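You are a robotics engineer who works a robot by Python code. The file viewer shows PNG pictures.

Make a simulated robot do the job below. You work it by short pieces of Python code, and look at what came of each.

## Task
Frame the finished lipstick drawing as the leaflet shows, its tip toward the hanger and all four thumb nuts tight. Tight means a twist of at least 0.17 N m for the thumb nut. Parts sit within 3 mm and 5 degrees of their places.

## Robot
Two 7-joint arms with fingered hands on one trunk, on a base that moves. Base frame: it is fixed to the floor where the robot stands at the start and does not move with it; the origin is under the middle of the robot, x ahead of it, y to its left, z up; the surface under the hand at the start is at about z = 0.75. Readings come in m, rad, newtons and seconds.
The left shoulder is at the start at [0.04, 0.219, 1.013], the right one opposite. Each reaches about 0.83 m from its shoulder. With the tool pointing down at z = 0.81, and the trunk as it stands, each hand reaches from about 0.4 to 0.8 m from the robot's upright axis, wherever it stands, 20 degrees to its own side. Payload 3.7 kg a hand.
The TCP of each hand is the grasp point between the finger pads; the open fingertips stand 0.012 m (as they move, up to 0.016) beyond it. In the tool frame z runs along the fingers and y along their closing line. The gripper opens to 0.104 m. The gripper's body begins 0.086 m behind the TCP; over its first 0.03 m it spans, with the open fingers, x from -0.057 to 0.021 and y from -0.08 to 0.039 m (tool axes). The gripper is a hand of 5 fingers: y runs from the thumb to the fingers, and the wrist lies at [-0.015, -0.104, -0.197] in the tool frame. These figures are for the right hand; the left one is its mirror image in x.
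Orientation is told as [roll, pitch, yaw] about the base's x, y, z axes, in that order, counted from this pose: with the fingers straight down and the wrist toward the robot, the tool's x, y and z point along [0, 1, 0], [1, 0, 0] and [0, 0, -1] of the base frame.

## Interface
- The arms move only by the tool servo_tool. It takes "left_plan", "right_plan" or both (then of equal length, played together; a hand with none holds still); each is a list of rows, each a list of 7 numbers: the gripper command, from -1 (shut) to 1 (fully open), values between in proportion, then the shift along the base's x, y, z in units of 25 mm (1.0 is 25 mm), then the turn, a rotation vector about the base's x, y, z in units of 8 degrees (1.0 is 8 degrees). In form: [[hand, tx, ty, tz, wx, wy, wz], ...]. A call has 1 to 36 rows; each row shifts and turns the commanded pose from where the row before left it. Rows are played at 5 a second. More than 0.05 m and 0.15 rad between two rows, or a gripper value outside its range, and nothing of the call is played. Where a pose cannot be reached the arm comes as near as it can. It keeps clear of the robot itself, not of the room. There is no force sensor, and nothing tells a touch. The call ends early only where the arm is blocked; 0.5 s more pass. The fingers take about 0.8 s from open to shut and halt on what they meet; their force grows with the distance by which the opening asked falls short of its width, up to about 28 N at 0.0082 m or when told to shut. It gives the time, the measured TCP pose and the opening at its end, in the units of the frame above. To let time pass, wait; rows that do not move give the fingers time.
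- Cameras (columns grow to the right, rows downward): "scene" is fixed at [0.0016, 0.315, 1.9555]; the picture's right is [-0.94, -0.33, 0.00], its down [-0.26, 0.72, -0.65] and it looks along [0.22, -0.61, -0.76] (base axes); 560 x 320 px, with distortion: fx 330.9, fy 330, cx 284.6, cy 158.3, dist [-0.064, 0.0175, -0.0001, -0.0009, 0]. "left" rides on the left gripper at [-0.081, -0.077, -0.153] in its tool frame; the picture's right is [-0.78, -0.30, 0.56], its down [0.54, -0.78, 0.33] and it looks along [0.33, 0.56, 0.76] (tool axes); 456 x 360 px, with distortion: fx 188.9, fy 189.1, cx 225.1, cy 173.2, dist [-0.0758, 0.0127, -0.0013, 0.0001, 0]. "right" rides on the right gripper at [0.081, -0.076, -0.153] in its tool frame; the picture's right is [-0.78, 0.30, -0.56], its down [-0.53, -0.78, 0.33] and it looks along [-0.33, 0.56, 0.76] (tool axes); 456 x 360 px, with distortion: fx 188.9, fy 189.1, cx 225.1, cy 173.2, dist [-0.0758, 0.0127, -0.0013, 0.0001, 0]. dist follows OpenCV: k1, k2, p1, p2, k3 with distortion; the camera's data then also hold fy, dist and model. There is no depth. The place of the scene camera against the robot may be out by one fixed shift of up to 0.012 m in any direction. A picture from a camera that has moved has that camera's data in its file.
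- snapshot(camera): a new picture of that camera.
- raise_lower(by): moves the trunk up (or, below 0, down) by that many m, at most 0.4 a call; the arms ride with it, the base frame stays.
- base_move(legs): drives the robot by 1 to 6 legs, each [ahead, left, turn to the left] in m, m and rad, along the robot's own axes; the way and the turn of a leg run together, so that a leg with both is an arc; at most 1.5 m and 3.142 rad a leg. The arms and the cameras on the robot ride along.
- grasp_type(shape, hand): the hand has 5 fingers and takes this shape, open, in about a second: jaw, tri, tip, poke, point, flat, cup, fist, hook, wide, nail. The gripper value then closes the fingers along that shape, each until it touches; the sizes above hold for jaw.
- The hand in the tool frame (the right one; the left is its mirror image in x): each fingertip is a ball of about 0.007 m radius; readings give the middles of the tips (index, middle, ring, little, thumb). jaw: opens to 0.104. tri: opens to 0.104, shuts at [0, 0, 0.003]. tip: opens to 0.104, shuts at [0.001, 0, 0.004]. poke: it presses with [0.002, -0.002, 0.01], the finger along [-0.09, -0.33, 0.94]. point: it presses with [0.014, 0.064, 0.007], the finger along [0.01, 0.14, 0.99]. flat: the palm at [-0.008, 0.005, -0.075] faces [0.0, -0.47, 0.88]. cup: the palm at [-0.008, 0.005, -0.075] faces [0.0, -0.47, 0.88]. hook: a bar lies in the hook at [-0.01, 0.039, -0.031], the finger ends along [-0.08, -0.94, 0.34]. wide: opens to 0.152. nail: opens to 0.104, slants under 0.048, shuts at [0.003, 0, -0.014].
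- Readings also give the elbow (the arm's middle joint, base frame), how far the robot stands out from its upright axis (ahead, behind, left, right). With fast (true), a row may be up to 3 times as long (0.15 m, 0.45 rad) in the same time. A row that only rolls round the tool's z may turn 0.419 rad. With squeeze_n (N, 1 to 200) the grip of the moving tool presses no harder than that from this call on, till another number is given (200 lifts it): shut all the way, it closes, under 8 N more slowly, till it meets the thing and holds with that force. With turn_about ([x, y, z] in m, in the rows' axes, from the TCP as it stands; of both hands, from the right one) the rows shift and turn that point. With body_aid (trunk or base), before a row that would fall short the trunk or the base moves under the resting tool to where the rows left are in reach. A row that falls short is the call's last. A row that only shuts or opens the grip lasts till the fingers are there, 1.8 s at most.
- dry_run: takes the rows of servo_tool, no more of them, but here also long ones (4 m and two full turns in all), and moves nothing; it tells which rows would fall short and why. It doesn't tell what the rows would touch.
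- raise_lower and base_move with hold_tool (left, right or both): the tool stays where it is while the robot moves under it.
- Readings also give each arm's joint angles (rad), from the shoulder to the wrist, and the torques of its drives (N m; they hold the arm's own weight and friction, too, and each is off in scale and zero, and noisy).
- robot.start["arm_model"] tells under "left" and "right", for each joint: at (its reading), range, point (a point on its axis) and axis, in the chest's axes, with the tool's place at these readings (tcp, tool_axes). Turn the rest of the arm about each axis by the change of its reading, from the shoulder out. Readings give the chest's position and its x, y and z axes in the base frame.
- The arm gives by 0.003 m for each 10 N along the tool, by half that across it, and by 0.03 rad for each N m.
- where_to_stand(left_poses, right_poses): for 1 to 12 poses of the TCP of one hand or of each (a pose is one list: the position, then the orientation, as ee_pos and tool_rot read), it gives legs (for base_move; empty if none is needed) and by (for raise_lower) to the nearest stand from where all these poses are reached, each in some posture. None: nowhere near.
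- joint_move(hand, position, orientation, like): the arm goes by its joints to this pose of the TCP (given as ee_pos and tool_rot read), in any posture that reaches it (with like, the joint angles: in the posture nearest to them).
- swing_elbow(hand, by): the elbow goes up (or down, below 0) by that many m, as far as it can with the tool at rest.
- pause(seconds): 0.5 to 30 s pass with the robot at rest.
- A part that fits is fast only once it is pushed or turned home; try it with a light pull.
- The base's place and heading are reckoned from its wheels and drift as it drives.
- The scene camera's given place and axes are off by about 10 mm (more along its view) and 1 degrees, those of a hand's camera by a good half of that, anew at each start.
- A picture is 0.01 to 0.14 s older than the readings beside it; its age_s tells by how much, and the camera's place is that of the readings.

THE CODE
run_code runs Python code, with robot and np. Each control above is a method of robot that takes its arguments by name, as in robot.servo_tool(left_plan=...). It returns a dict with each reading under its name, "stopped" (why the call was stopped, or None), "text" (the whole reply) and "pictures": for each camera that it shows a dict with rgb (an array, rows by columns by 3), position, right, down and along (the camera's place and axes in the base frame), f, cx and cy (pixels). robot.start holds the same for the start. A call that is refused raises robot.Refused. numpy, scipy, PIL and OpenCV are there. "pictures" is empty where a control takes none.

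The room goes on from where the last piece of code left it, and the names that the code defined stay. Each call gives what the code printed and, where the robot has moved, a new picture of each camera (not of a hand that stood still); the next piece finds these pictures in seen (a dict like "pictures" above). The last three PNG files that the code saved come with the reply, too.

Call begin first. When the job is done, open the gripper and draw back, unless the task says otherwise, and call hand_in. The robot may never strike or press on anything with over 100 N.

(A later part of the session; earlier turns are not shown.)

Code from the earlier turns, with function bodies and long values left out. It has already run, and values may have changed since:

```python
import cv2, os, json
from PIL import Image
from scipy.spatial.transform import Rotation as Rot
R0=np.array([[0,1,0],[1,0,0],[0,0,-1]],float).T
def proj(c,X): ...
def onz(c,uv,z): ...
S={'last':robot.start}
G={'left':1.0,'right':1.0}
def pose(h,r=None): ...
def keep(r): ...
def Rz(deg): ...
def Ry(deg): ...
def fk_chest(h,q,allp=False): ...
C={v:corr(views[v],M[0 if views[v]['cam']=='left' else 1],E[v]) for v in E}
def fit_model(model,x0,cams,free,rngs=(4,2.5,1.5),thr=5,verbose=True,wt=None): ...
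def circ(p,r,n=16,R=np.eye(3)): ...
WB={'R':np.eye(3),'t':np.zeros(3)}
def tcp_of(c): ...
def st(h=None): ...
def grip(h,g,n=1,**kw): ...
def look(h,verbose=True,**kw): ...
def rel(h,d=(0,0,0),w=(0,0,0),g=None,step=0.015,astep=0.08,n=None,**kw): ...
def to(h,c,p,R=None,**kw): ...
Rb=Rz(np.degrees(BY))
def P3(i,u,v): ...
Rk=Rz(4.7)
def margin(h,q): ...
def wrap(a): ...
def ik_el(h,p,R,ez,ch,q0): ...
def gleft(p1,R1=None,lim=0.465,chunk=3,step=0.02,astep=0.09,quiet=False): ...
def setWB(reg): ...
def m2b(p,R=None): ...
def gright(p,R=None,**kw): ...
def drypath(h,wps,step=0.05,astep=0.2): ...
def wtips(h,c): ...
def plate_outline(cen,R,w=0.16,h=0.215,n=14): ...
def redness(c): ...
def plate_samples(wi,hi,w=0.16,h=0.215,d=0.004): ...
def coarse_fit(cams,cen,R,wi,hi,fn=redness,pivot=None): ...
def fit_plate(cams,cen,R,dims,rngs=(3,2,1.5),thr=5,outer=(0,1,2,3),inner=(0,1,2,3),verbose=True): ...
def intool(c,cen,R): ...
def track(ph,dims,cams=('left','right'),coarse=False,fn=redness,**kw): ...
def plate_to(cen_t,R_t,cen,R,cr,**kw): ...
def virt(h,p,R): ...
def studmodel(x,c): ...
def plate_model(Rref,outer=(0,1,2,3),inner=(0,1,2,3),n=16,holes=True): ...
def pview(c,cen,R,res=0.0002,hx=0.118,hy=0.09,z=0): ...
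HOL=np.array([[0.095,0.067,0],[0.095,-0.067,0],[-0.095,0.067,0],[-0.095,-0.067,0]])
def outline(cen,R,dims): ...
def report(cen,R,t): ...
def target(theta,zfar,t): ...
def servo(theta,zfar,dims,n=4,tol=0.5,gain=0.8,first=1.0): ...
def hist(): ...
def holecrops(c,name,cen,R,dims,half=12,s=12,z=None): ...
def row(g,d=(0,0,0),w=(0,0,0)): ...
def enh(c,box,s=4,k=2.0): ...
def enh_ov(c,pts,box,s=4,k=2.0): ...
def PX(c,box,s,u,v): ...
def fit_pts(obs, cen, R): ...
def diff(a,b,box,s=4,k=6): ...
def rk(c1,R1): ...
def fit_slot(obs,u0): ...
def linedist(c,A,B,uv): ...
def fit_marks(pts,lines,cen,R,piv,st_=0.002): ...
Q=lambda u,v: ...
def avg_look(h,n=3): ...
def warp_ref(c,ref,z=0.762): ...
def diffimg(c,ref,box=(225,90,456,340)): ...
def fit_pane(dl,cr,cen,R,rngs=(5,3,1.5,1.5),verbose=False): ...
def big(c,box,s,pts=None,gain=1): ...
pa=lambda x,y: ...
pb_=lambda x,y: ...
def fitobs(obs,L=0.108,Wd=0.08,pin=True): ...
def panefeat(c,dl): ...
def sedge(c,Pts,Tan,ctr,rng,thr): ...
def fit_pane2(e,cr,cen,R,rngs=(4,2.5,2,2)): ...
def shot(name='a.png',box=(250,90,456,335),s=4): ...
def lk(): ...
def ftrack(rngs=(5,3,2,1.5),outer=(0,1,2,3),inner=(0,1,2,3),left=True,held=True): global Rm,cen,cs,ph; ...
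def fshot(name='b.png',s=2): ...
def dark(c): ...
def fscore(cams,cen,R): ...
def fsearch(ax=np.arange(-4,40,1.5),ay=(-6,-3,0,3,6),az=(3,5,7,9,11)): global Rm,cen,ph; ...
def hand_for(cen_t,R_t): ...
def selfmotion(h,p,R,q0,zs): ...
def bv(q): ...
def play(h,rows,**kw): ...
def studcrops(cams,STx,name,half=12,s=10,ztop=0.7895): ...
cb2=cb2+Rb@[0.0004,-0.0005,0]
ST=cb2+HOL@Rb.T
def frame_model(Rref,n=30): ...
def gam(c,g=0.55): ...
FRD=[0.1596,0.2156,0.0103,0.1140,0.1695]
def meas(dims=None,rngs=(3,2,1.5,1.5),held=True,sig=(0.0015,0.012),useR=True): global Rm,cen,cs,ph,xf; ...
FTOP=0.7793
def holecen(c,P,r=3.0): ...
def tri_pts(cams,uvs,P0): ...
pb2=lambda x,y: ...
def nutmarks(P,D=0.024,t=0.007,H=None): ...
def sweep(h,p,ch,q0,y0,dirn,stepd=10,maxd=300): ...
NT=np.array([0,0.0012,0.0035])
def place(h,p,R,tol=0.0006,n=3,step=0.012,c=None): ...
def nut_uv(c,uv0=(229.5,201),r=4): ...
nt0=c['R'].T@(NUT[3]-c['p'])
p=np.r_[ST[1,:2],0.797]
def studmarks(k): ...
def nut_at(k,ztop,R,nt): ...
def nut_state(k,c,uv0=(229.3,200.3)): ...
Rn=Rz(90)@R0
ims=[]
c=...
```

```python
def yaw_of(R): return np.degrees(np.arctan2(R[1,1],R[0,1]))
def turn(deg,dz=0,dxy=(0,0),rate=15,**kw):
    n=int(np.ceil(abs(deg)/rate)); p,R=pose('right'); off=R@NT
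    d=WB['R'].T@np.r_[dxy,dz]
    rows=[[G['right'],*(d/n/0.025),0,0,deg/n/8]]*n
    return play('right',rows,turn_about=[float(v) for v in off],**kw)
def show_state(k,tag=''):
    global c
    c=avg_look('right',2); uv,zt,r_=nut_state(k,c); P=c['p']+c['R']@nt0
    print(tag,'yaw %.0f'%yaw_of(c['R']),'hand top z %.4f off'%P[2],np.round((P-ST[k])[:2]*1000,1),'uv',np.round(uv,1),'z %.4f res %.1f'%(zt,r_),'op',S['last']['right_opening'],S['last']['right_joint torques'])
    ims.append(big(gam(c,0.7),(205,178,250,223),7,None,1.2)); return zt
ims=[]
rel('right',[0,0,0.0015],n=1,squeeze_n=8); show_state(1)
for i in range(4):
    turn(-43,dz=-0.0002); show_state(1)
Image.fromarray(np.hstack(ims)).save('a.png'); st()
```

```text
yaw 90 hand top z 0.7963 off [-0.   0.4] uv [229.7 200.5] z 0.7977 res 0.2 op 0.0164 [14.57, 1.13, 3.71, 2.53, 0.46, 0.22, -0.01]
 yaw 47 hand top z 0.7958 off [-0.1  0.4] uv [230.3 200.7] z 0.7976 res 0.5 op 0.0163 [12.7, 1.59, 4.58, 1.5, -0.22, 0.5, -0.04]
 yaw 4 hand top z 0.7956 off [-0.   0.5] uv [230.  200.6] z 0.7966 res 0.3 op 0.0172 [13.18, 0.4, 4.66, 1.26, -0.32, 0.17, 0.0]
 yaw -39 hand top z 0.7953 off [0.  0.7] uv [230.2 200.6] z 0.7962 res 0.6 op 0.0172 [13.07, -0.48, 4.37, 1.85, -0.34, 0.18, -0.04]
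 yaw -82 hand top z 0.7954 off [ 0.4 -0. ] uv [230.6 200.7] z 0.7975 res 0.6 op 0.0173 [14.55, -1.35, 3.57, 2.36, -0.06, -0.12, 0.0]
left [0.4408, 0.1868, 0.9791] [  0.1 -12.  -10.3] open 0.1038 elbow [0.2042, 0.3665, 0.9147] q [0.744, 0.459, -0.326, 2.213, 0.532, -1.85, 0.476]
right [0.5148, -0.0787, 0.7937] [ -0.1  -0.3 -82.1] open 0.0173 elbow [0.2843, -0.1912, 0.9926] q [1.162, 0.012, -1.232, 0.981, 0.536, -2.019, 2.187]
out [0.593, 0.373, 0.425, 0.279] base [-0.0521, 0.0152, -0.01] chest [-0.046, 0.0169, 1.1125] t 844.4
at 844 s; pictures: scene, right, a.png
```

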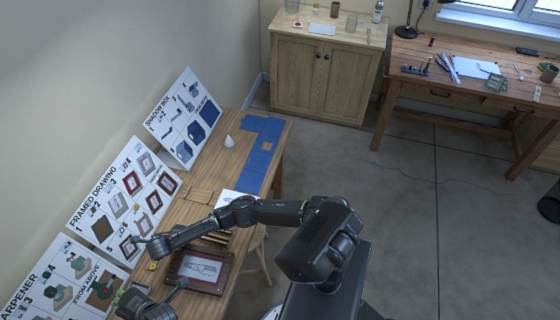

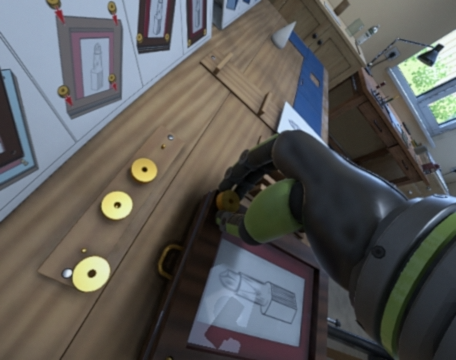

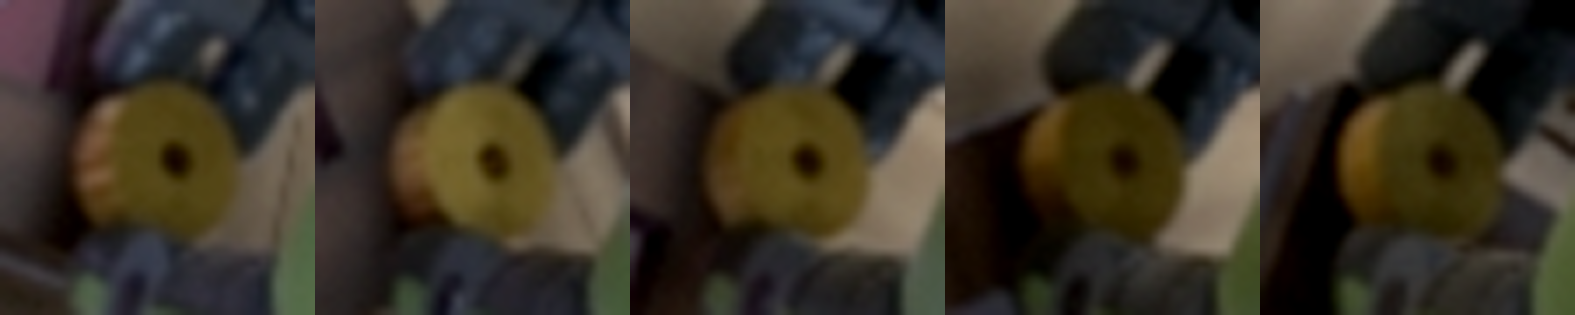

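```python
LOG=[]
def free_state(k,tag='',zg=0.796):
    global c
    c=avg_look('right',2); uv0=proj(c,np.r_[ST[k,:2],zg][None])[0]; uv,zt,r_=nut_state(k,c,uv0)
    print(tag,'free: yaw %.0f'%yaw_of(c['R']),'z %.4f res %.1f'%(zt,r_),'hand off',np.round((c['p']+c['R']@NT-np.r_[ST[k,:2],zt-0.0045])*1000,1),S['last']['right_joint torques'],end=' | ')
    return zt
def stroke(k,y1,y0,zt,sq=8,press=0.001,rate=15,show=True,gopen=-0.36):
    global c
    grip('right',gopen,1)
    y=yaw_of(pose('right')[1]); turn((y1-y+180)%360-180 if abs(y1-y)<170 else (y1-y)%360,rate=20)
    z=free_state(k,zg=zt); zt=0.5*zt+0.5*z
    R=Rz(y1)@R0; tgt=np.r_[ST[k,:2],zt-0.004]-R@NT
    for i in range(2):
        if np.linalg.norm(tgt-c['p'])<0.0008 and Rot.from_matrix(R@c['R'].T).magnitude()<0.012: break
        to('right',c,c['p']+0.85*(tgt-c['p']),R); c=look('right',False)
    grip('right',-1,1,squeeze_n=sq)
    if press: rel('right',[0,0,-press],n=1)
    turn(y0-y1,dz=-0.0003,rate=rate)
    z2=show_state(k); LOG.append((k,z,z2)); return zt
ims=[]; zt=0.797
for i in range(3): zt=stroke(1,90,-80,zt)
Image.fromarray(np.hstack(ims)).save('a.png')
```

```text
code137:5: RuntimeWarning: invalid value encountered in divide
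  d2=(X-uv[0])**2+(Y-uv[1])**2; bg=np.median(a[(d2>16)&(d2<30)]); w=np.clip(bg-a-0.15*bg,0,None)*(d2<14); uv=np.array([(w*X).sum(),(w*Y).sum()])/w.sum()
numpy/_core/fromnumeric.py:3860: RuntimeWarning: Mean of empty slice.
  return _methods._mean(a, axis=axis, dtype=dtype,
numpy/_core/_methods.py:144: RuntimeWarning: invalid value encountered in divide
  ret = ret.dtype.type(ret / rcount)
 free: yaw 90 z 0.7850 res nan hand off [1.1 0.5 6.8] [15.76, 0.25, 5.23, 2.47, 1.21, -0.35, 0.04] |  yaw -80 hand top z 0.7910 off [-0.9  1.1] uv [223.7 198.6] z 0.7850 res 2.3 op 0.0001 [17.07, -1.12, 4.11, 1.84, -0.59, -0.43, -0.01]
 free: yaw 90 z 0.7850 res 8.2 hand off [-1.2 -0.9  7.1] [16.33, 0.47, 4.95, 2.79, 1.13, -0.35, 0.09] |  yaw -80 hand top z 0.7864 off [-0.5  0.4] uv [224.5 198.4] z 0.7850 res 3.8 op 0.0 [15.72, -2.17, 3.51, 2.35, 0.14, -0.77, -0.15]
 free: yaw 90 z 0.7850 res nan hand off [-1.9  1.1  1.3] [17.33, 0.72, 4.93, 1.85, 0.77, 0.42, -0.01] |  yaw -80 hand top z 0.7857 off [ 1.4 -0.3] uv [226.9 198.7] z 0.7850 res 3.8 op 0.0 [16.23, -1.43, 3.63, 2.34, -0.67, -0.32, -0.04]
at 879 s; pictures: scene, right, a.png
```

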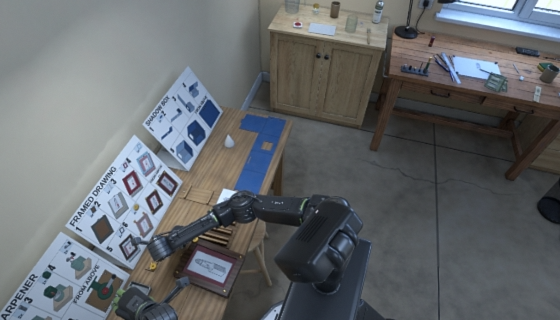

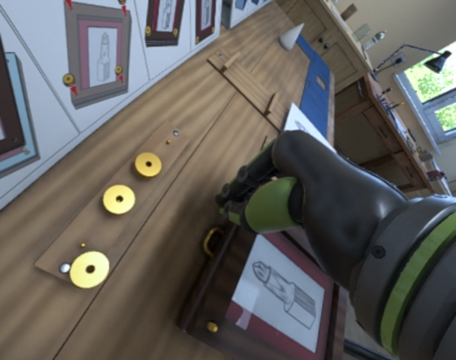

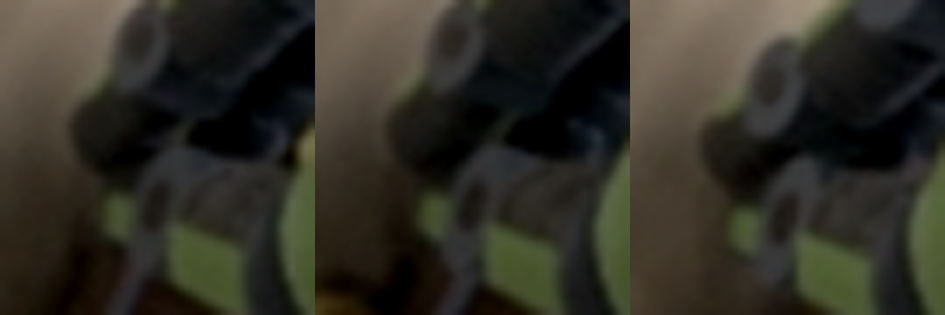

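```python
st(); cl=look('left',False)
Image.fromarray(big(cl,(300,60,456,260),6,None,1.2)).save('b.png')
rel('right',[0,0,0.05],step=0.01)
gright([0.50,-0.12,0.88],Rz(0)@R0,quiet=True,astep=0.15)
c=avg_look('right',2); cl=avg_look('left',2)
Image.fromarray(big(c,(0,60,300,360),4,None,1.1)).save('a.png')
print(sorted(C.keys())[-25:])
```

```text
left [0.4419, 0.1852, 0.9795] [  0.  -12.  -10.3] open 0.1038 elbow [0.2032, 0.364, 0.9146] q [0.747, 0.459, -0.325, 2.215, 0.534, -1.855, 0.476]
right [0.5153, -0.0775, 0.7853] [ -0.4   0.  -80.2] open 0.0 elbow [0.2902, -0.2007, 1.0071] q [1.222, 0.04, -1.382, 0.991, 0.696, -1.951, 2.236]
out [0.595, 0.373, 0.425, 0.284] base [-0.0521, 0.0152, -0.01] chest [-0.0456, 0.0153, 1.1113] t 878.5
[355, 356, 357, 358, 359, 360, 361, 362, 363, 364, 365, 366, 367, 368, 369, 370, 371, 372, 373, 374, 375, 376, 377, 378, 379]
at 882 s; pictures: scene, right, b.png, a.png
```

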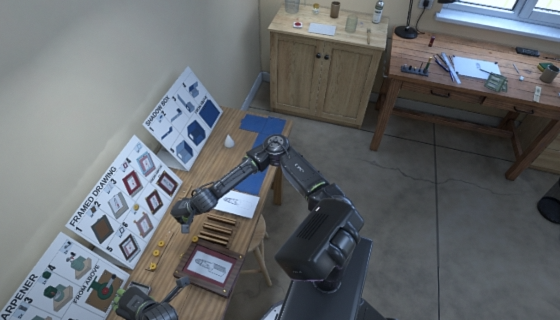

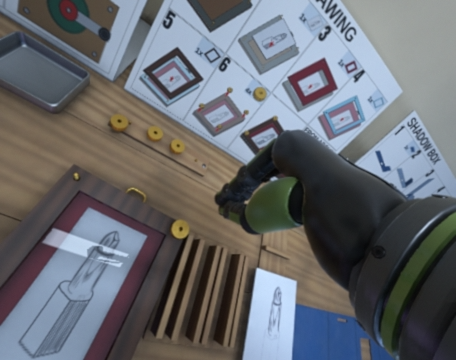

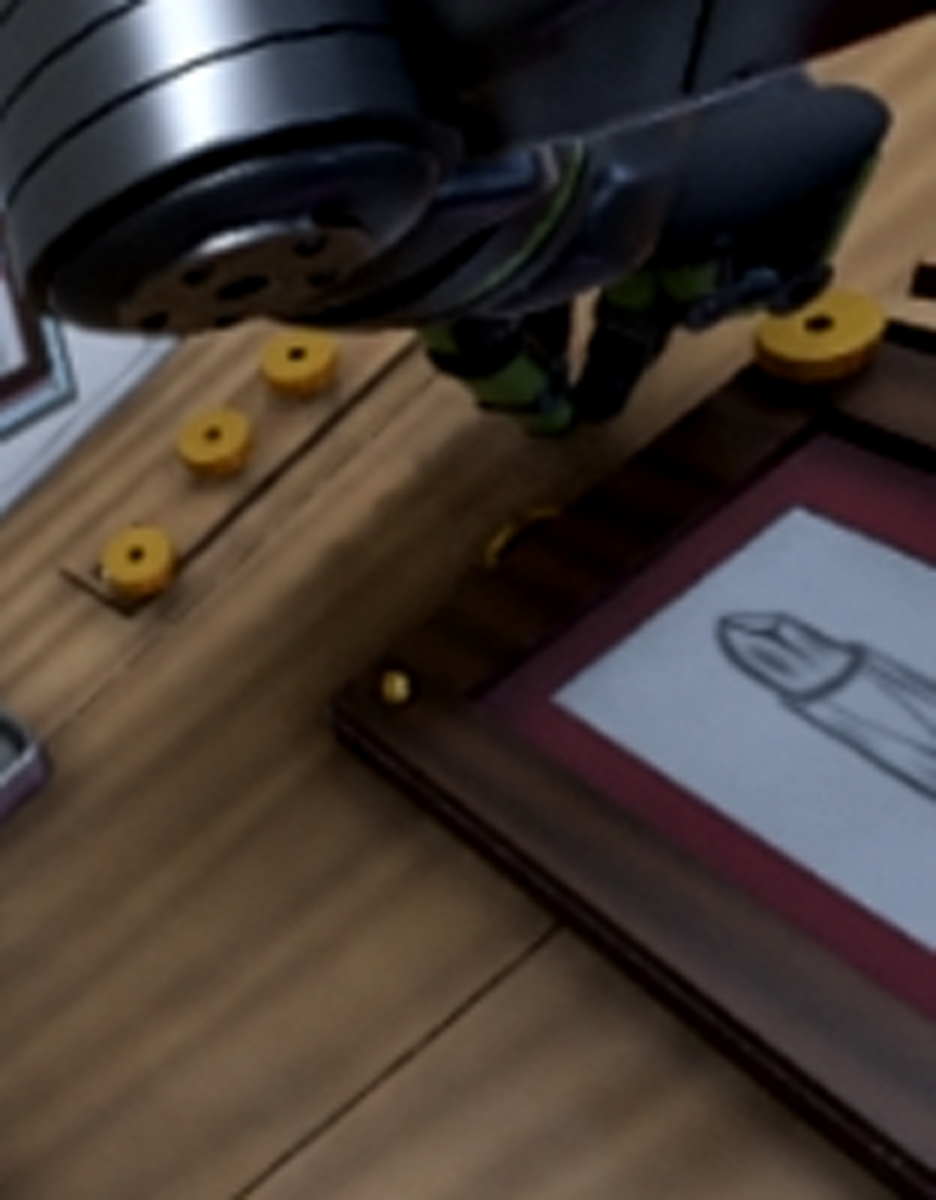

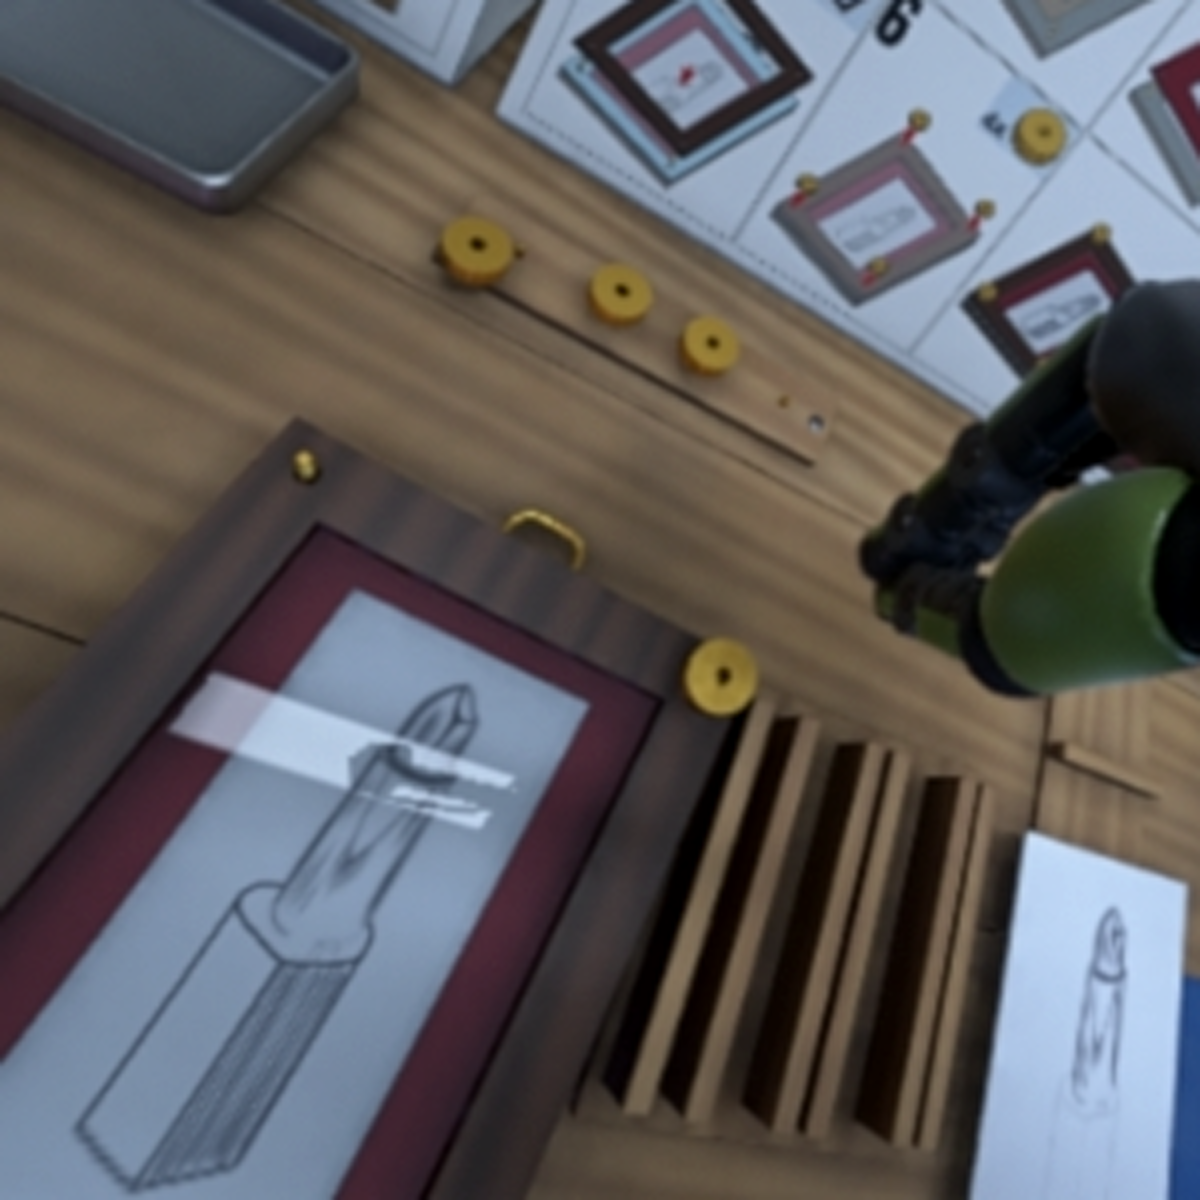

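```python
ids=[k for k in sorted(C) if k>=359 and C[k]['cam']=='right']
tiles=[]
for k in ids[:15]:
    t=big(gam(C[k],0.7),(130,120,320,290),2,np.vstack([circ([*ST[1,:2],0.797],0.0115,16)]),1.1).copy()
    cv2.putText(t,'%d y%.0f'%(k,yaw_of(tcp_of(C[k])[1])),(4,16),0,0.55,(255,255,0),1); tiles.append(t)
while len(tiles)%5: tiles.append(np.zeros_like(tiles[0]))
Image.fromarray(np.vstack([np.hstack(tiles[i:i+5]) for i in range(0,len(tiles),5)])).save('a.png')
```

```text
at 882 s; pictures: a.png
```

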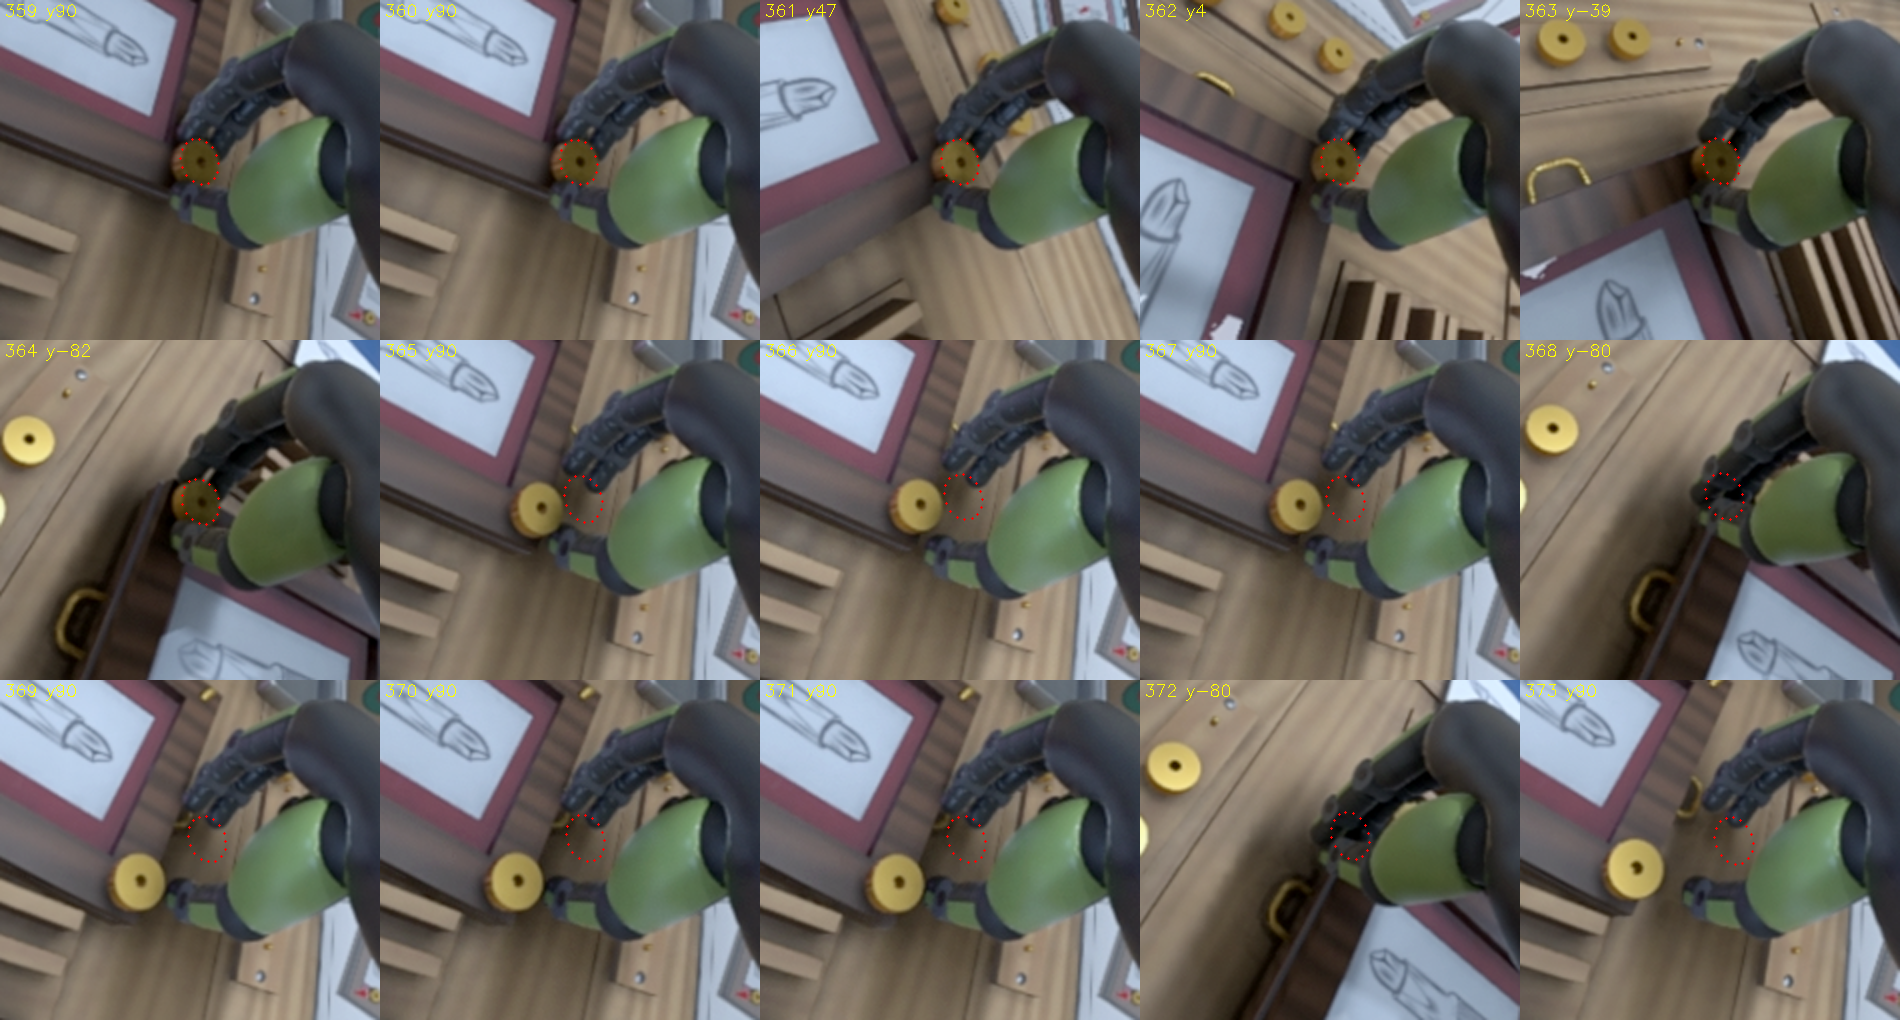

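```python
cb_orig=cb2.copy(); Rb_orig=Rb.copy(); ST_orig=ST.copy()
def fit_board(cams,cen,R,rngs=(4,3,2,1.5),free=(0,1,5),verbose=True):
    m=frame_model(R); x=fit_model(m,[*cen[:2],0.7742,0,0,0,*FRD],cams,free,rngs=rngs,thr=6,verbose=verbose)
    return x[:3],Rot.from_rotvec(x[3:6]).as_matrix()@R
def set_board(cen,R):
    global cb2,Rb,ST
    Rb=Rz(np.degrees(np.arctan2(R[1,0],R[0,0]))); cb2=np.r_[cen[:2],0.7643]; ST=cb2+HOL@Rb.T
    print('board',np.round(cb2[:2],4),'yaw %.2f'%np.degrees(np.arctan2(Rb[1,0],Rb[0,0])),'from first place mm',np.round((cb2-cb_orig)[:2]*1000,1))
pa4=lambda x,y:((x+.5)/4-.5,(y+.5)/4-.5+60)
fl=onz(c,np.array(pa4(306,466)),0.786).ravel(); fr=onz(c,np.array(pa4(723,676)),0.7965).ravel(); print(fl,fr,np.linalg.norm((fl-fr)[:2]))
yv=(fl-fr); a=np.degrees(np.arctan2(yv[1],yv[0]))-90; ce=(fl+fr)/2-Rz(a)@[0.095,0,0]
ce,R_=fit_board([c,cl],ce,Rz(a)); set_board(ce,R_)
ce2,R2_=fit_board([c,cl],ce,R_,rngs=(2,1.5),free=range(6)); report(ce2,R2_,0.0103); print(ST, ST@Rk)
m=frame_model(Rb); xx=np.array([*ce,0,0,0,*FRD])
Image.fromarray(np.hstack([big(c,(0,120,260,360),4,m(xx,c)[0],1.1),big(cl,(260,60,456,300),4,m(xx,cl)[0],1.1)])).save('a.png')
```

```text
[0.4746 0.022  0.786 ] [ 0.4742 -0.1112  0.7965] 0.13321654573966374
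fit [ 0.3791 -0.0443  0.7742  0.      0.     -0.005   0.1596  0.2156  0.0103  0.114   0.1695] n 214 med px 0.16
board [ 0.3791 -0.0443] yaw -0.43 from first place mm [-31.1 -20.7]
fit [ 0.3791 -0.0442  0.7747 -0.0032  0.0044 -0.0011  0.1596  0.2156  0.0103  0.114   0.1695] n 218 med px 0.15
hole-stud (mm; x,y, underside above board) FL,FR,NL,NR: [[0.0, -0.1, 4.6], [-0.1, -0.1, 5.0], [0.0, 0.2, 5.4], [-0.1, 0.2, 5.9]] rot [-0.18  0.25 -0.06]
[[ 0.4746  0.022   0.7643]
 [ 0.4736 -0.112   0.7643]
 [ 0.2846  0.0234  0.7643]
 [ 0.2836 -0.1106  0.7643]] [[ 0.4748 -0.017   0.7643]
 [ 0.4629 -0.1505  0.7643]
 [ 0.2856  0.      0.7643]
 [ 0.2736 -0.1335  0.7643]]
at 882 s; pictures: a.png
```

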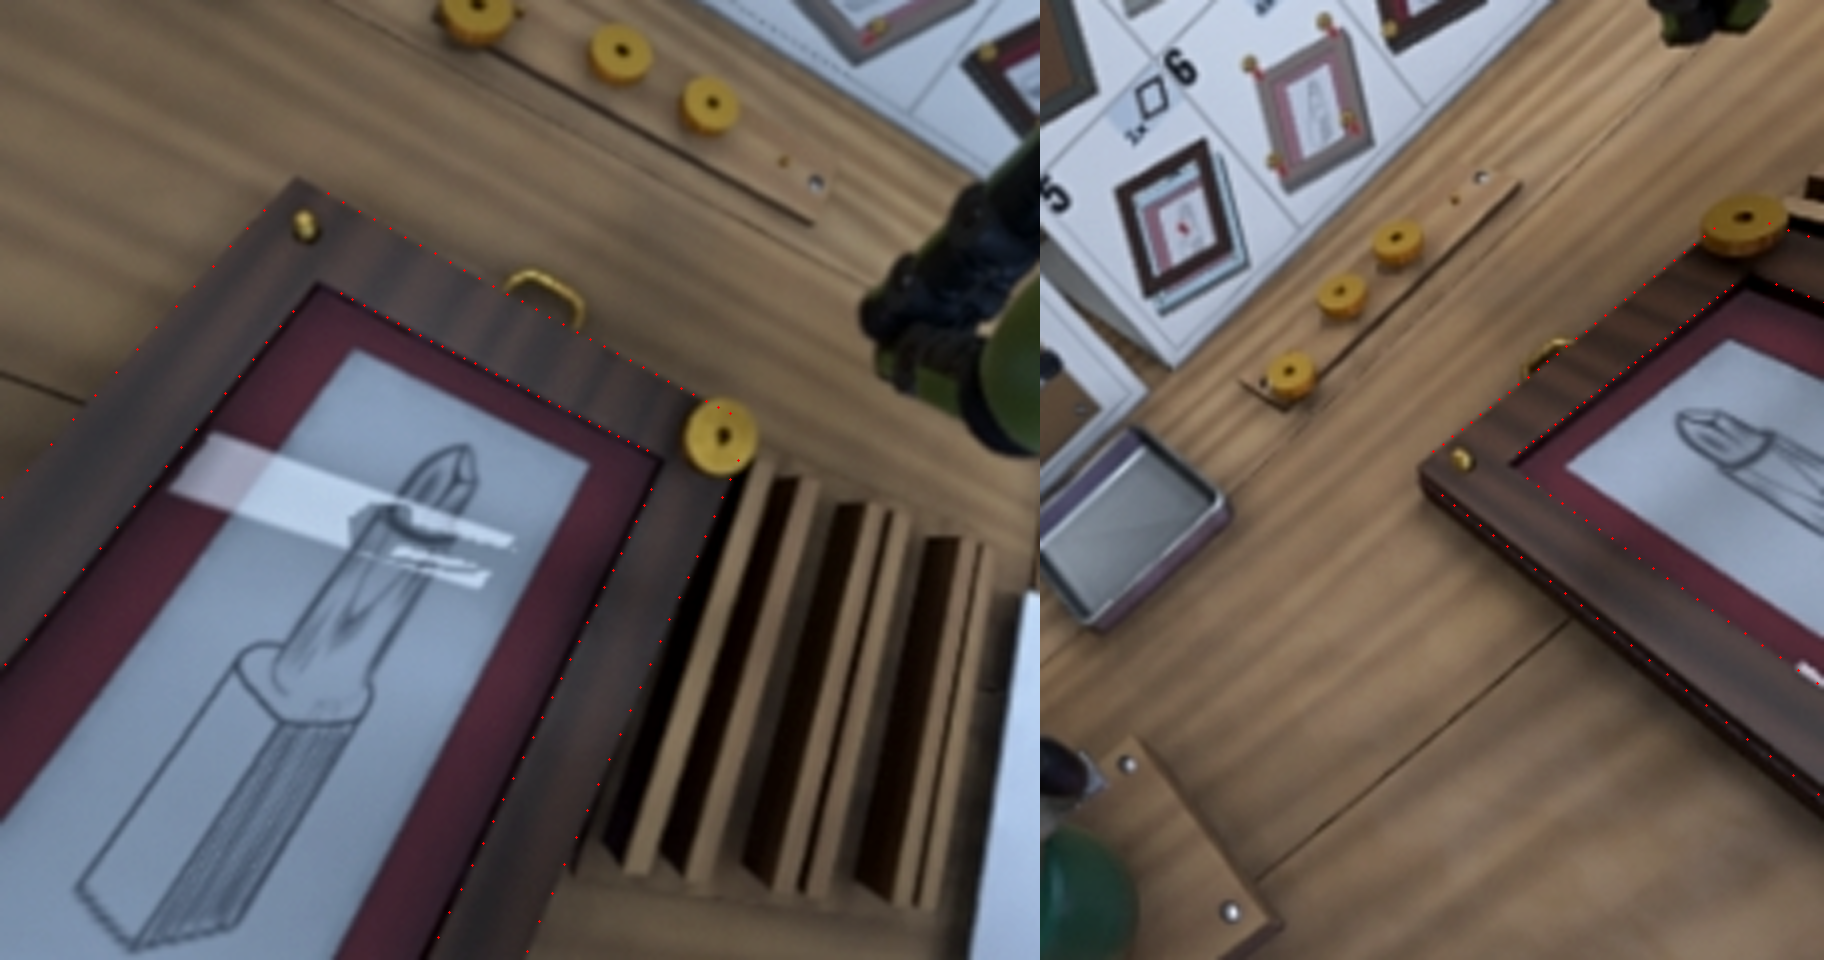

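```python
class Bad(Exception): pass
def find_nut(c,P,rad=22):
    a=c.get('fl',c['rgb']).astype(np.float32); uv=proj(c,np.array([P]))[0]
    b=cv2.GaussianBlur(a,(0,0),0.7); yl=((b[...,0]+b[...,1])/2-b[...,2])/(b.sum(2)/3+6)
    Y,X=np.mgrid[0:360,0:456]; near=(X-uv[0])**2+(Y-uv[1])**2<rad*rad
    mk=((yl>0.72)&near).astype(np.uint8); mk=cv2.morphologyEx(mk,cv2.MORPH_CLOSE,np.ones((5,5),np.uint8)); mk=cv2.morphologyEx(mk,cv2.MORPH_OPEN,np.ones((3,3),np.uint8))
    n,lab,stt,ce=cv2.connectedComponentsWithStats(mk)
    if n<2: raise Bad('no nut')
    j=1+np.argmax(stt[1:,4])
    if stt[j,4]<90: raise Bad('nut blob small %d'%stt[j,4])
    inner=cv2.erode(cv2.morphologyEx((lab==j).astype(np.uint8),cv2.MORPH_CLOSE,np.ones((9,9),np.uint8)),np.ones((5,5),np.uint8))>0
    r=b[...,0]; dog=cv2.GaussianBlur(r,(0,0),1.0)/(cv2.GaussianBlur(r,(0,0),3)+2)
    i=np.argmin(np.where(inner,dog,9)); u=nut_uv(c,(i%456,i//456),1.5)
    if not np.all(np.isfinite(u)) or np.linalg.norm(u-ce[j])>6: raise Bad('hole not found')
    return u
for k in (360,361,363,364,365,369,373):
    try: print(k,np.round(find_nut(C[k],np.r_[ST_orig[1,:2],0.797],rad=22 if k<365 else 70),1))
    except Bad as e: print(k,e)
def over(k,yaw,z,g=None,**kw):
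    R=Rz(yaw)@R0; gright(np.r_[ST[k,:2],z]-R@NT,R,g=g,quiet=True,**kw)
over(1,0,0.815,g=-0.3); cA=avg_look('right',2); uA=find_nut(cA,np.r_[ST[1,:2],0.797])
turn(85,rate=15); cB=avg_look('right',2); uB=find_nut(cB,np.r_[ST[1,:2],0.797])
P,f=tri_pts([cA,cB],[uA,uB],np.r_[ST[1,:2],0.797]); print(P,np.round(f,2),P-ST[1])
Image.fromarray(np.hstack([big(gam(q,0.7),(180,160,270,250),8,nutmarks(P,0.023,0.009),1.1) for q in (cA,cB)])).save('a.png')
```

```text
360 [229.7 200.5]
361 nut blob small 77
363 [230.2 200.6]
364 hole not found
365 nut blob small 18
369 nut blob small 18
373 nut blob small 25
[ 0.474  -0.1109  0.7972] [ 0.17 -0.39 -0.62 -0.08] [0.0004 0.0011 0.0329]
at 886 s; pictures: scene, right, a.png
```

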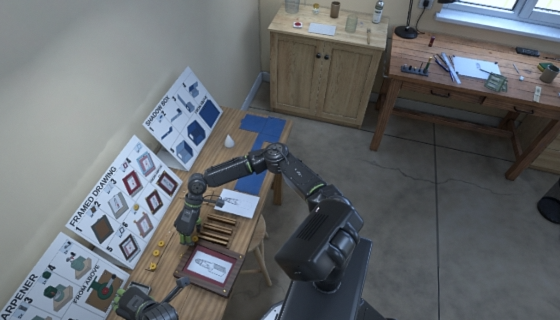

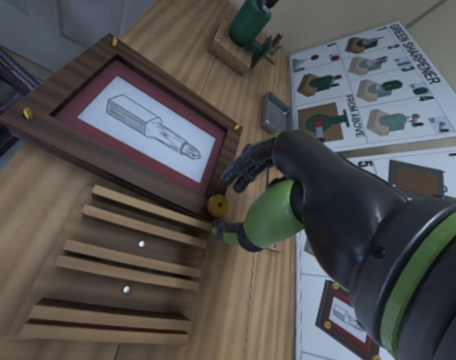

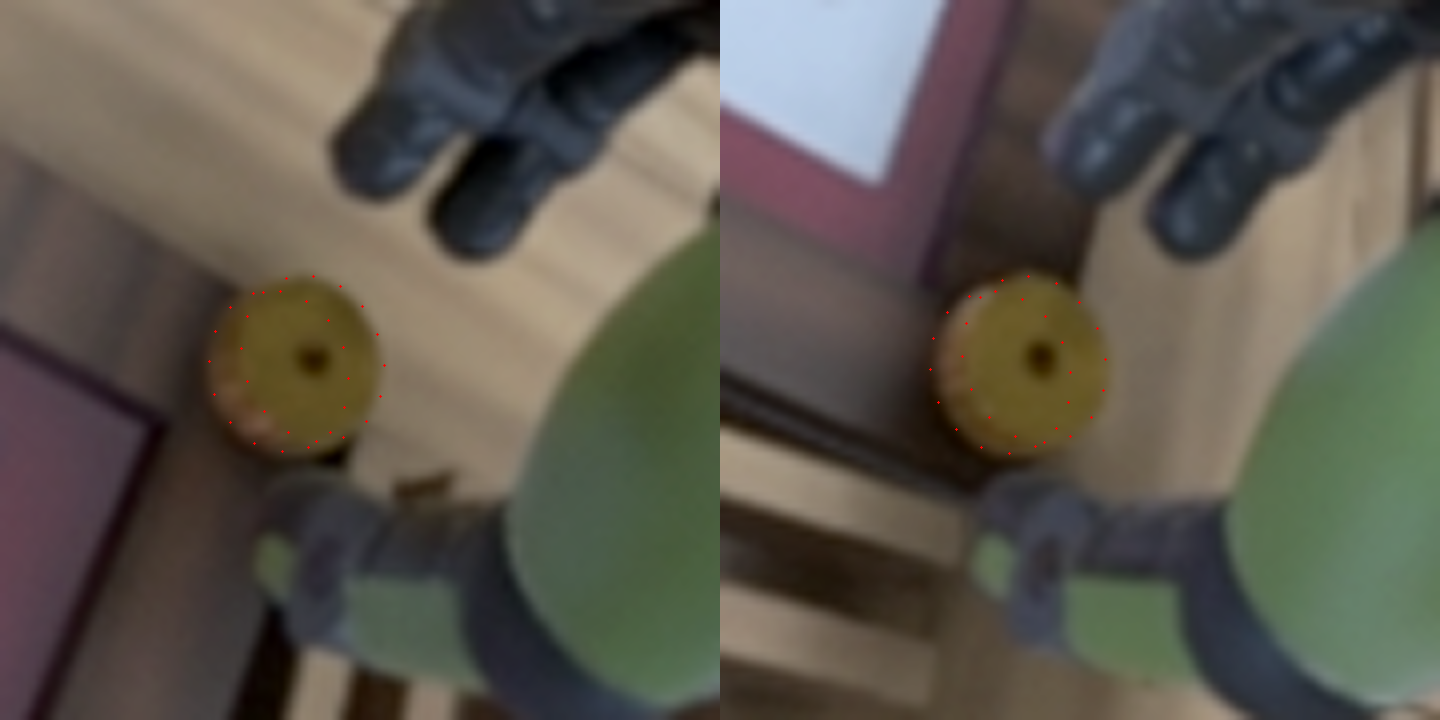

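```python
_y,_x=np.mgrid[-9:10,-9:10]; _r=np.hypot(_x,_y); KR=((_r>3.4)&(_r<6.6)).astype(np.float32); KR/=KR.sum(); KC=(_r<1.5).astype(np.float32); KC/=KC.sum()
def find_nut(c,P,rad=14,full=False):
    a=c.get('fl',c['rgb']).astype(np.float32); uv=proj(c,np.array([P]))[0]
    b=cv2.GaussianBlur(a,(0,0),0.5); yl=np.minimum(((b[...,0]+b[...,1])/2-b[...,2])/(b.sum(2)/3+6),0.8); r=b[...,0]
    F=lambda im,K:cv2.filter2D(im,-1,K)
    ring=F(r,KR); sd=np.sqrt(np.maximum(F(r*r,KR)-ring**2,0))/(ring+2); dk=1-F(r,KC)/(ring+1); yr=F(yl,KR)
    Y,X=np.mgrid[0:360,0:456]; sc=np.where(((X-uv[0])**2+(Y-uv[1])**2<rad*rad)&(yr>0.5),dk-2*sd,-9)
    i=np.argmax(sc)
    if sc.flat[i]<0.02: raise Bad('no nut (%.2f)'%sc.flat[i])
    u=nut_uv(c,(i%456,i//456),1.2)
    if not np.all(np.isfinite(u)): raise Bad('hole not found')
    return (u,sc.flat[i],yr.flat[i]) if full else u
for k in (359,360,361,362,363,364,365,368,369,372,373):
    try: u,s_,y_=find_nut(C[k],np.r_[ST_orig[1,:2],0.797],rad=14 if k in (368,372) or k<365 else 60,full=True); print(k,np.round(u,1),round(float(s_),2),round(float(y_),2))
    except Bad as e: print(k,e)
print(find_nut(cA,P,full=True),find_nut(cB,P,full=True))
```

```text
359 [230.  200.2] 0.37 0.76
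360 [229.7 200.5] 0.47 0.74
361 [230.3 200.7] 0.3 0.7
362 [230.  200.6] 0.46 0.75
363 [230.2 200.6] 0.35 0.79
364 [230.6 200.7] 0.33 0.72
365 [210.6 203.4] 0.37 0.63
368 no nut (-9.00)
369 [200.1 219.8] 0.49 0.62
372 no nut (-9.00)
373 [188.3 213.3] 0.52 0.61
(array([218.7132, 204.5494]), np.float32(0.345132), np.float32(0.74574316)) (array([219.6634, 204.3426]), np.float32(0.3655052), np.float32(0.73909426))
at 886 s; pictures: none, as the robot has not moved
```

```python
def pinch(P,R,sq=8,c=None):
    # P: centre of the nut's top
    tgt=np.array(P)-[0,0,0.0042]-R@NT
    if c is None: c=look('right',False)
    if np.linalg.norm((tgt-c['p'])[:2])>0.002: to('right',c,np.r_[tgt[:2],c['p'][2]],R); c=look('right',False)
    to('right',c,tgt,R,step=0.007)
    for i in range(3):
        c=look('right',False); u=find_nut(c,P,8); Q=onz(c,u,P[2]).ravel(); tgt=0.5*(Q+P)-[0,0,0.0042]-R@NT; e=tgt-c['p']
        if np.linalg.norm(e)<0.0009 or i==2: break
        to('right',c,c['p']+0.8*e,R)
    if np.linalg.norm(e)>0.002: raise Bad('not centred %s'%e)
    grip('right',-1,1,squeeze_n=sq)
    if not 0.013<S['last']['right_opening']<0.022: raise Bad('opening %s'%S['last']['right_opening'])
    return c
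pinch(P,Rz(85)@R0)
dv=(ST_orig[1]-P)*[1,1,0]
rel('right',WB['R'].T@dv*0.5+[0,0,-0.0005],step=0.003); show_state(1)
rel('right',WB['R'].T@dv*0.5,step=0.003); c=avg_look('right',2); print(nut_uv(c),S['last']['right_opening'])
grip('right',-0.3,1); rel('right',[0,0,0.02],step=0.007)
c=avg_look('right',2); cl=avg_look('left',2)
fr=onz(c,find_nut(c,np.r_[ST_orig[1,:2],0.797]),0.797).ravel(); print(fr)
def board_from_corner(k,Pk,cams,yaws):
    best=None
    for a in yaws:
        R=Rz(a); ce=np.r_[Pk[:2],0.7742]-R@np.r_[HOL[k,:2],0]; sc=fscore(cams,ce,R)
        if best is None or sc>best[0]: best=(sc,ce,R)
    return fit_board(cams,best[1],best[2])
ce,R_=board_from_corner(1,fr,[c,cl],np.arange(-5,20,0.5)); set_board(ce,R_)
m=frame_model(Rb); xx=np.array([*ce,0,0,0,*FRD])
Image.fromarray(np.hstack([big(c,(0,20,280,260),4,m(xx,c)[0],1.1),big(cl,(270,60,456,300),4,m(xx,cl)[0],1.1)])).save('a.png')
```

```text
yaw 85 hand top z 0.7962 off [20.1 17.5] uv [228.1 200.7] z 0.8297 res 0.1 op 0.0175 [16.43, -0.61, 6.18, 0.05, 0.6, 1.34, -0.14]
[228.2258 201.0854] 0.0167
[ 0.5134 -0.079   0.797 ]
fit [ 0.4058 -0.0344  0.7742  0.      0.     -0.0067  0.1596  0.2156  0.0103  0.114   0.1695] n 291 med px 0.24
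board [ 0.4058 -0.0344] yaw 12.12 from first place mm [ -4.5 -10.8]
at 897 s; pictures: scene, right, a.png
```

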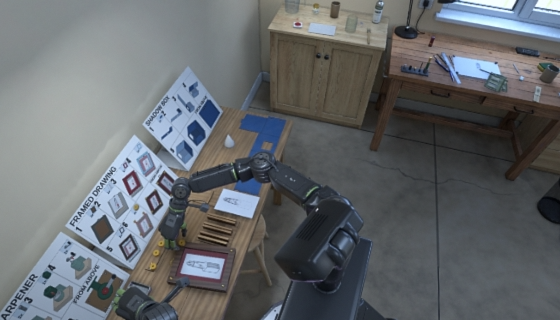

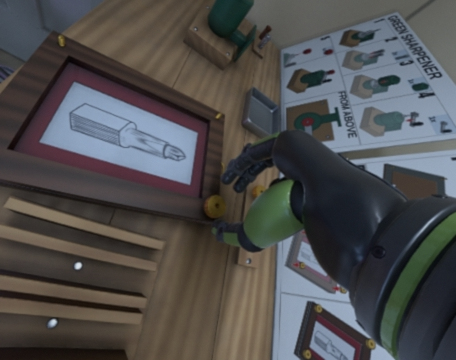

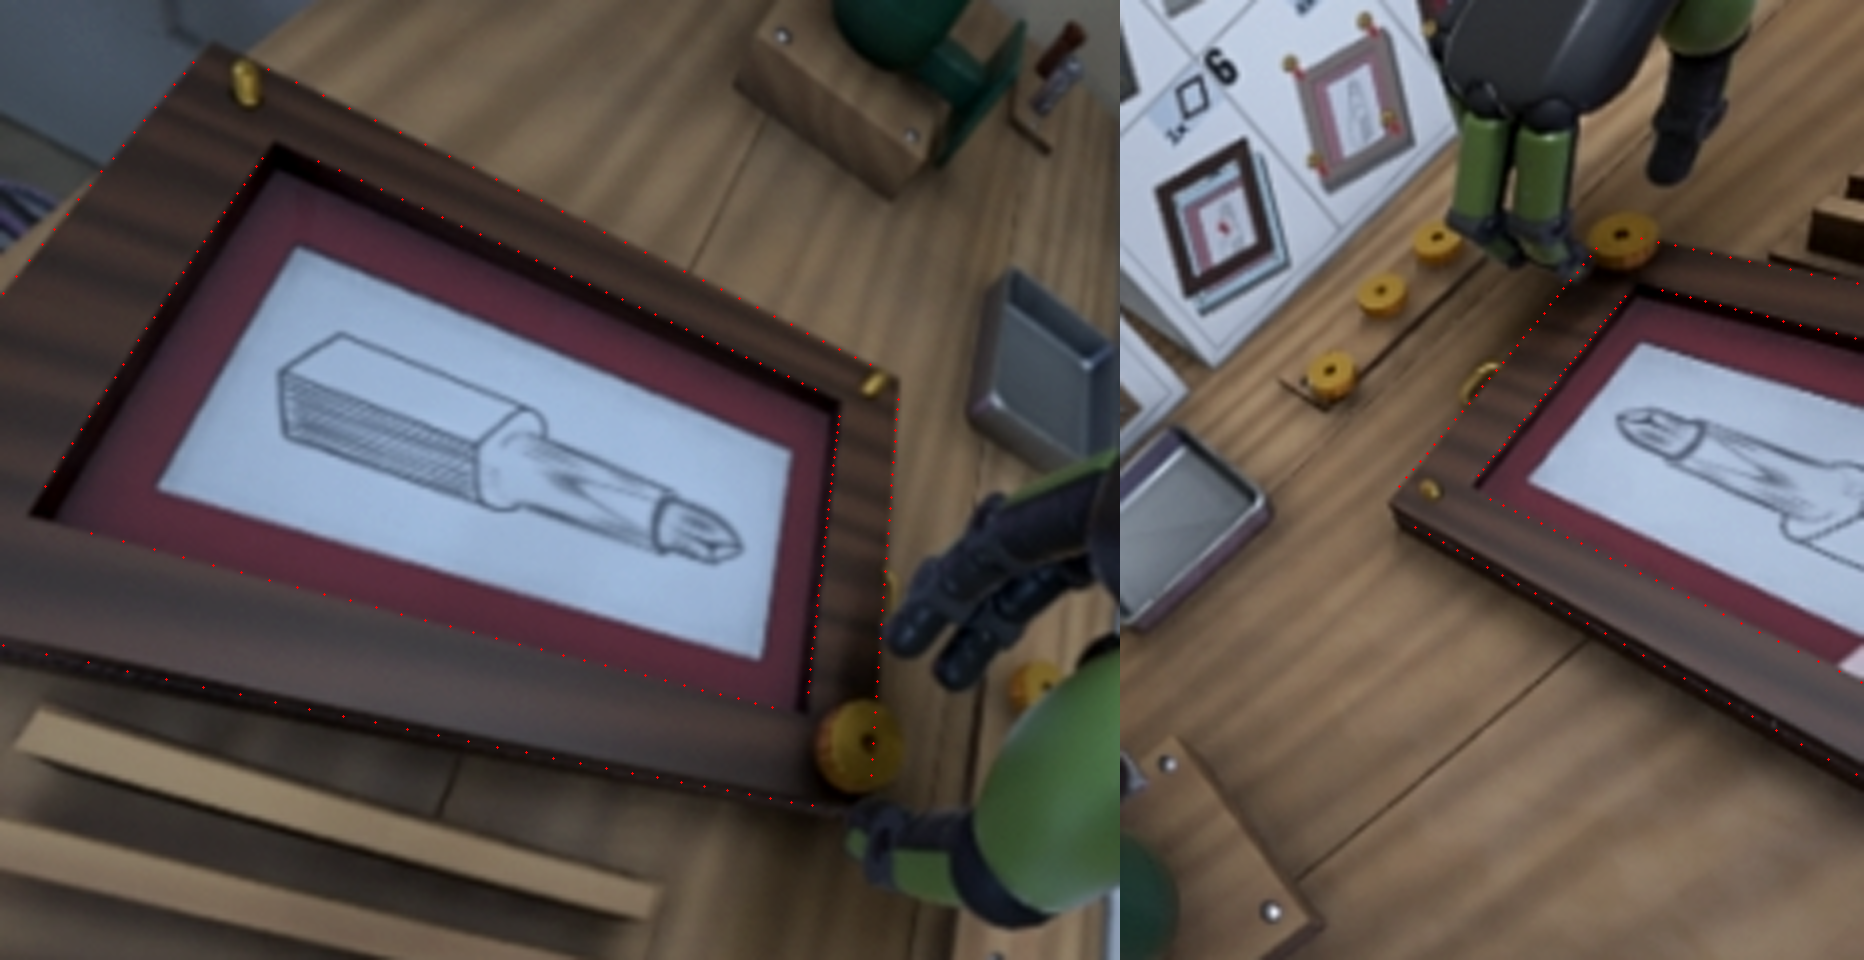

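```python
NP={1:np.r_[fr[:2],0.797]}; HIST={0:[],1:[],2:[],3:[]}; LASTV={}
def sight(k):
    c=avg_look('right',2); u=find_nut(c,NP[k],14); return c,u
def update(k,cs_,us):
    P0=NP[k]; cams=list(cs_); us=list(us)
    P,f=tri_pts(cams,us,P0)
    if len(cams)<2 or np.abs(f).max()>1.2 or abs(P[2]-P0[2])>0.003: P=onz(cams[-1],us[-1],P0[2]).ravel(); print('(no tri)',end=' ')
    if np.linalg.norm((P-P0)[:2])>0.007: raise Bad('nut moved %s'%(P-P0))
    print('nut',np.round(P*1000,1),'res %.1f'%np.abs(f).max(),end=' | '); HIST[k].append(P.copy())
    NP[k]=np.r_[P[:2],0.35*P0[2]+0.65*P[2]]
def cur_yaw(): return yaw_of(WB['R']@pose('right')[1])
def stroke(k,y1,y0,sq=8,press=0.0012,rate=6,dz=-0.0004,parts=1):
    global c
    d=(y1-cur_yaw()+90)%360-90; vs=[]
    if abs(d)>60:
        vs.append(sight(k)); turn(d,rate=14)
    elif abs(d)>1: turn(d,rate=8)
    vs.append(sight(k))
    if len(vs)==2: update(k,[v[0] for v in vs],[v[1] for v in vs])
    pinch(NP[k],Rz(y1)@R0,sq,vs[-1][0])
    if press: rel('right',[0,0,-press],n=1)
    t0=S['last']['right_joint torques']
    for i in range(parts):
        turn((y0-y1)/parts,dz=dz/parts,rate=rate)
        c=look('right',False); Q=c['p']+c['R']@NT
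        if parts>1: print('\n    yaw %.0f'%yaw_of(c['R']),np.round((Q-NP[k])*1000,1),S['last']['right_joint torques'],end=' ')
    op=S['last']['right_opening']; print('end off',np.round((Q-NP[k])*1000,1),'op',op,'q7 torque',t0[6],S['last']['right_joint torques'][6],'t',S['last']['time_s'])
    grip('right',-0.3,1); rel('right',[0,0,0.019],step=0.007)
    if not 0.012<op<0.022: raise Bad('lost the nut')
for i in range(2): stroke(1,85,-75)
v=sight(1); turn(160,rate=14); w=sight(1); update(1,[v[0],w[0]],[v[1],w[1]])
```

```text
end off [-0.6  0.6 -4.6] op 0.0173 q7 torque -0.07 -0.06 t 906.5
nut [512.2 -79.8 797.2] res 0.3 | end off [ 0.9 -1.5 -4.8] op 0.016 q7 torque -0.11 -0.01 t 923.2
nut [512.3 -80.6 796.2] res 0.4 |
at 930 s; pictures: scene, right
```

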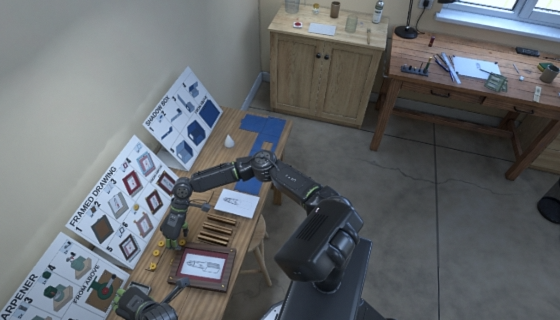

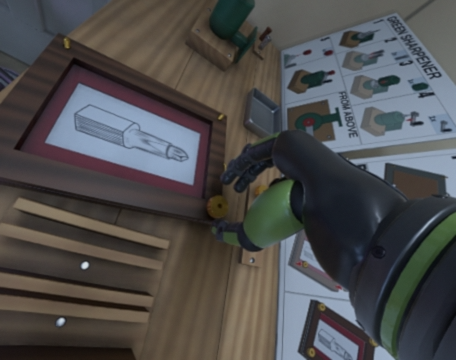

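```python
def torq(n=8,h='right'):
    T=[]
    for i in range(n):
        r=robot.snapshot(camera='scene')
        if h+'_joint torques' not in r: r=keep(robot.pause(seconds=0.5))
        T.append(r[h+'_joint torques'])
    return np.array(T)
T=torq(8); print(T[:,6],np.round(T.std(0),2),np.round(T.mean(0),2))
q=S['last']['right_joint angles']; p,R,pts,ax=fk_chest('right',q,True)
print('axis 7 in tool',R.T@ax[6],'point in tool',R.T@(pts[6]-p),'lever of TCP',R.T@np.cross(p-pts[6],ax[6]))
```

```text
[-0.05 -0.01 -0.05 -0.03 -0.1  -0.01 -0.07 -0.06] [0.26 0.23 0.16 0.16 0.03 0.02 0.03] [16.98  0.4   5.49  0.6   0.72  0.46 -0.05]
axis 7 in tool [0.0001 0.6019 0.7986] point in tool [-0.015  -0.0713 -0.1533] lever of TCP [-0.0353 -0.012   0.009 ]
at 934 s; pictures: scene
```

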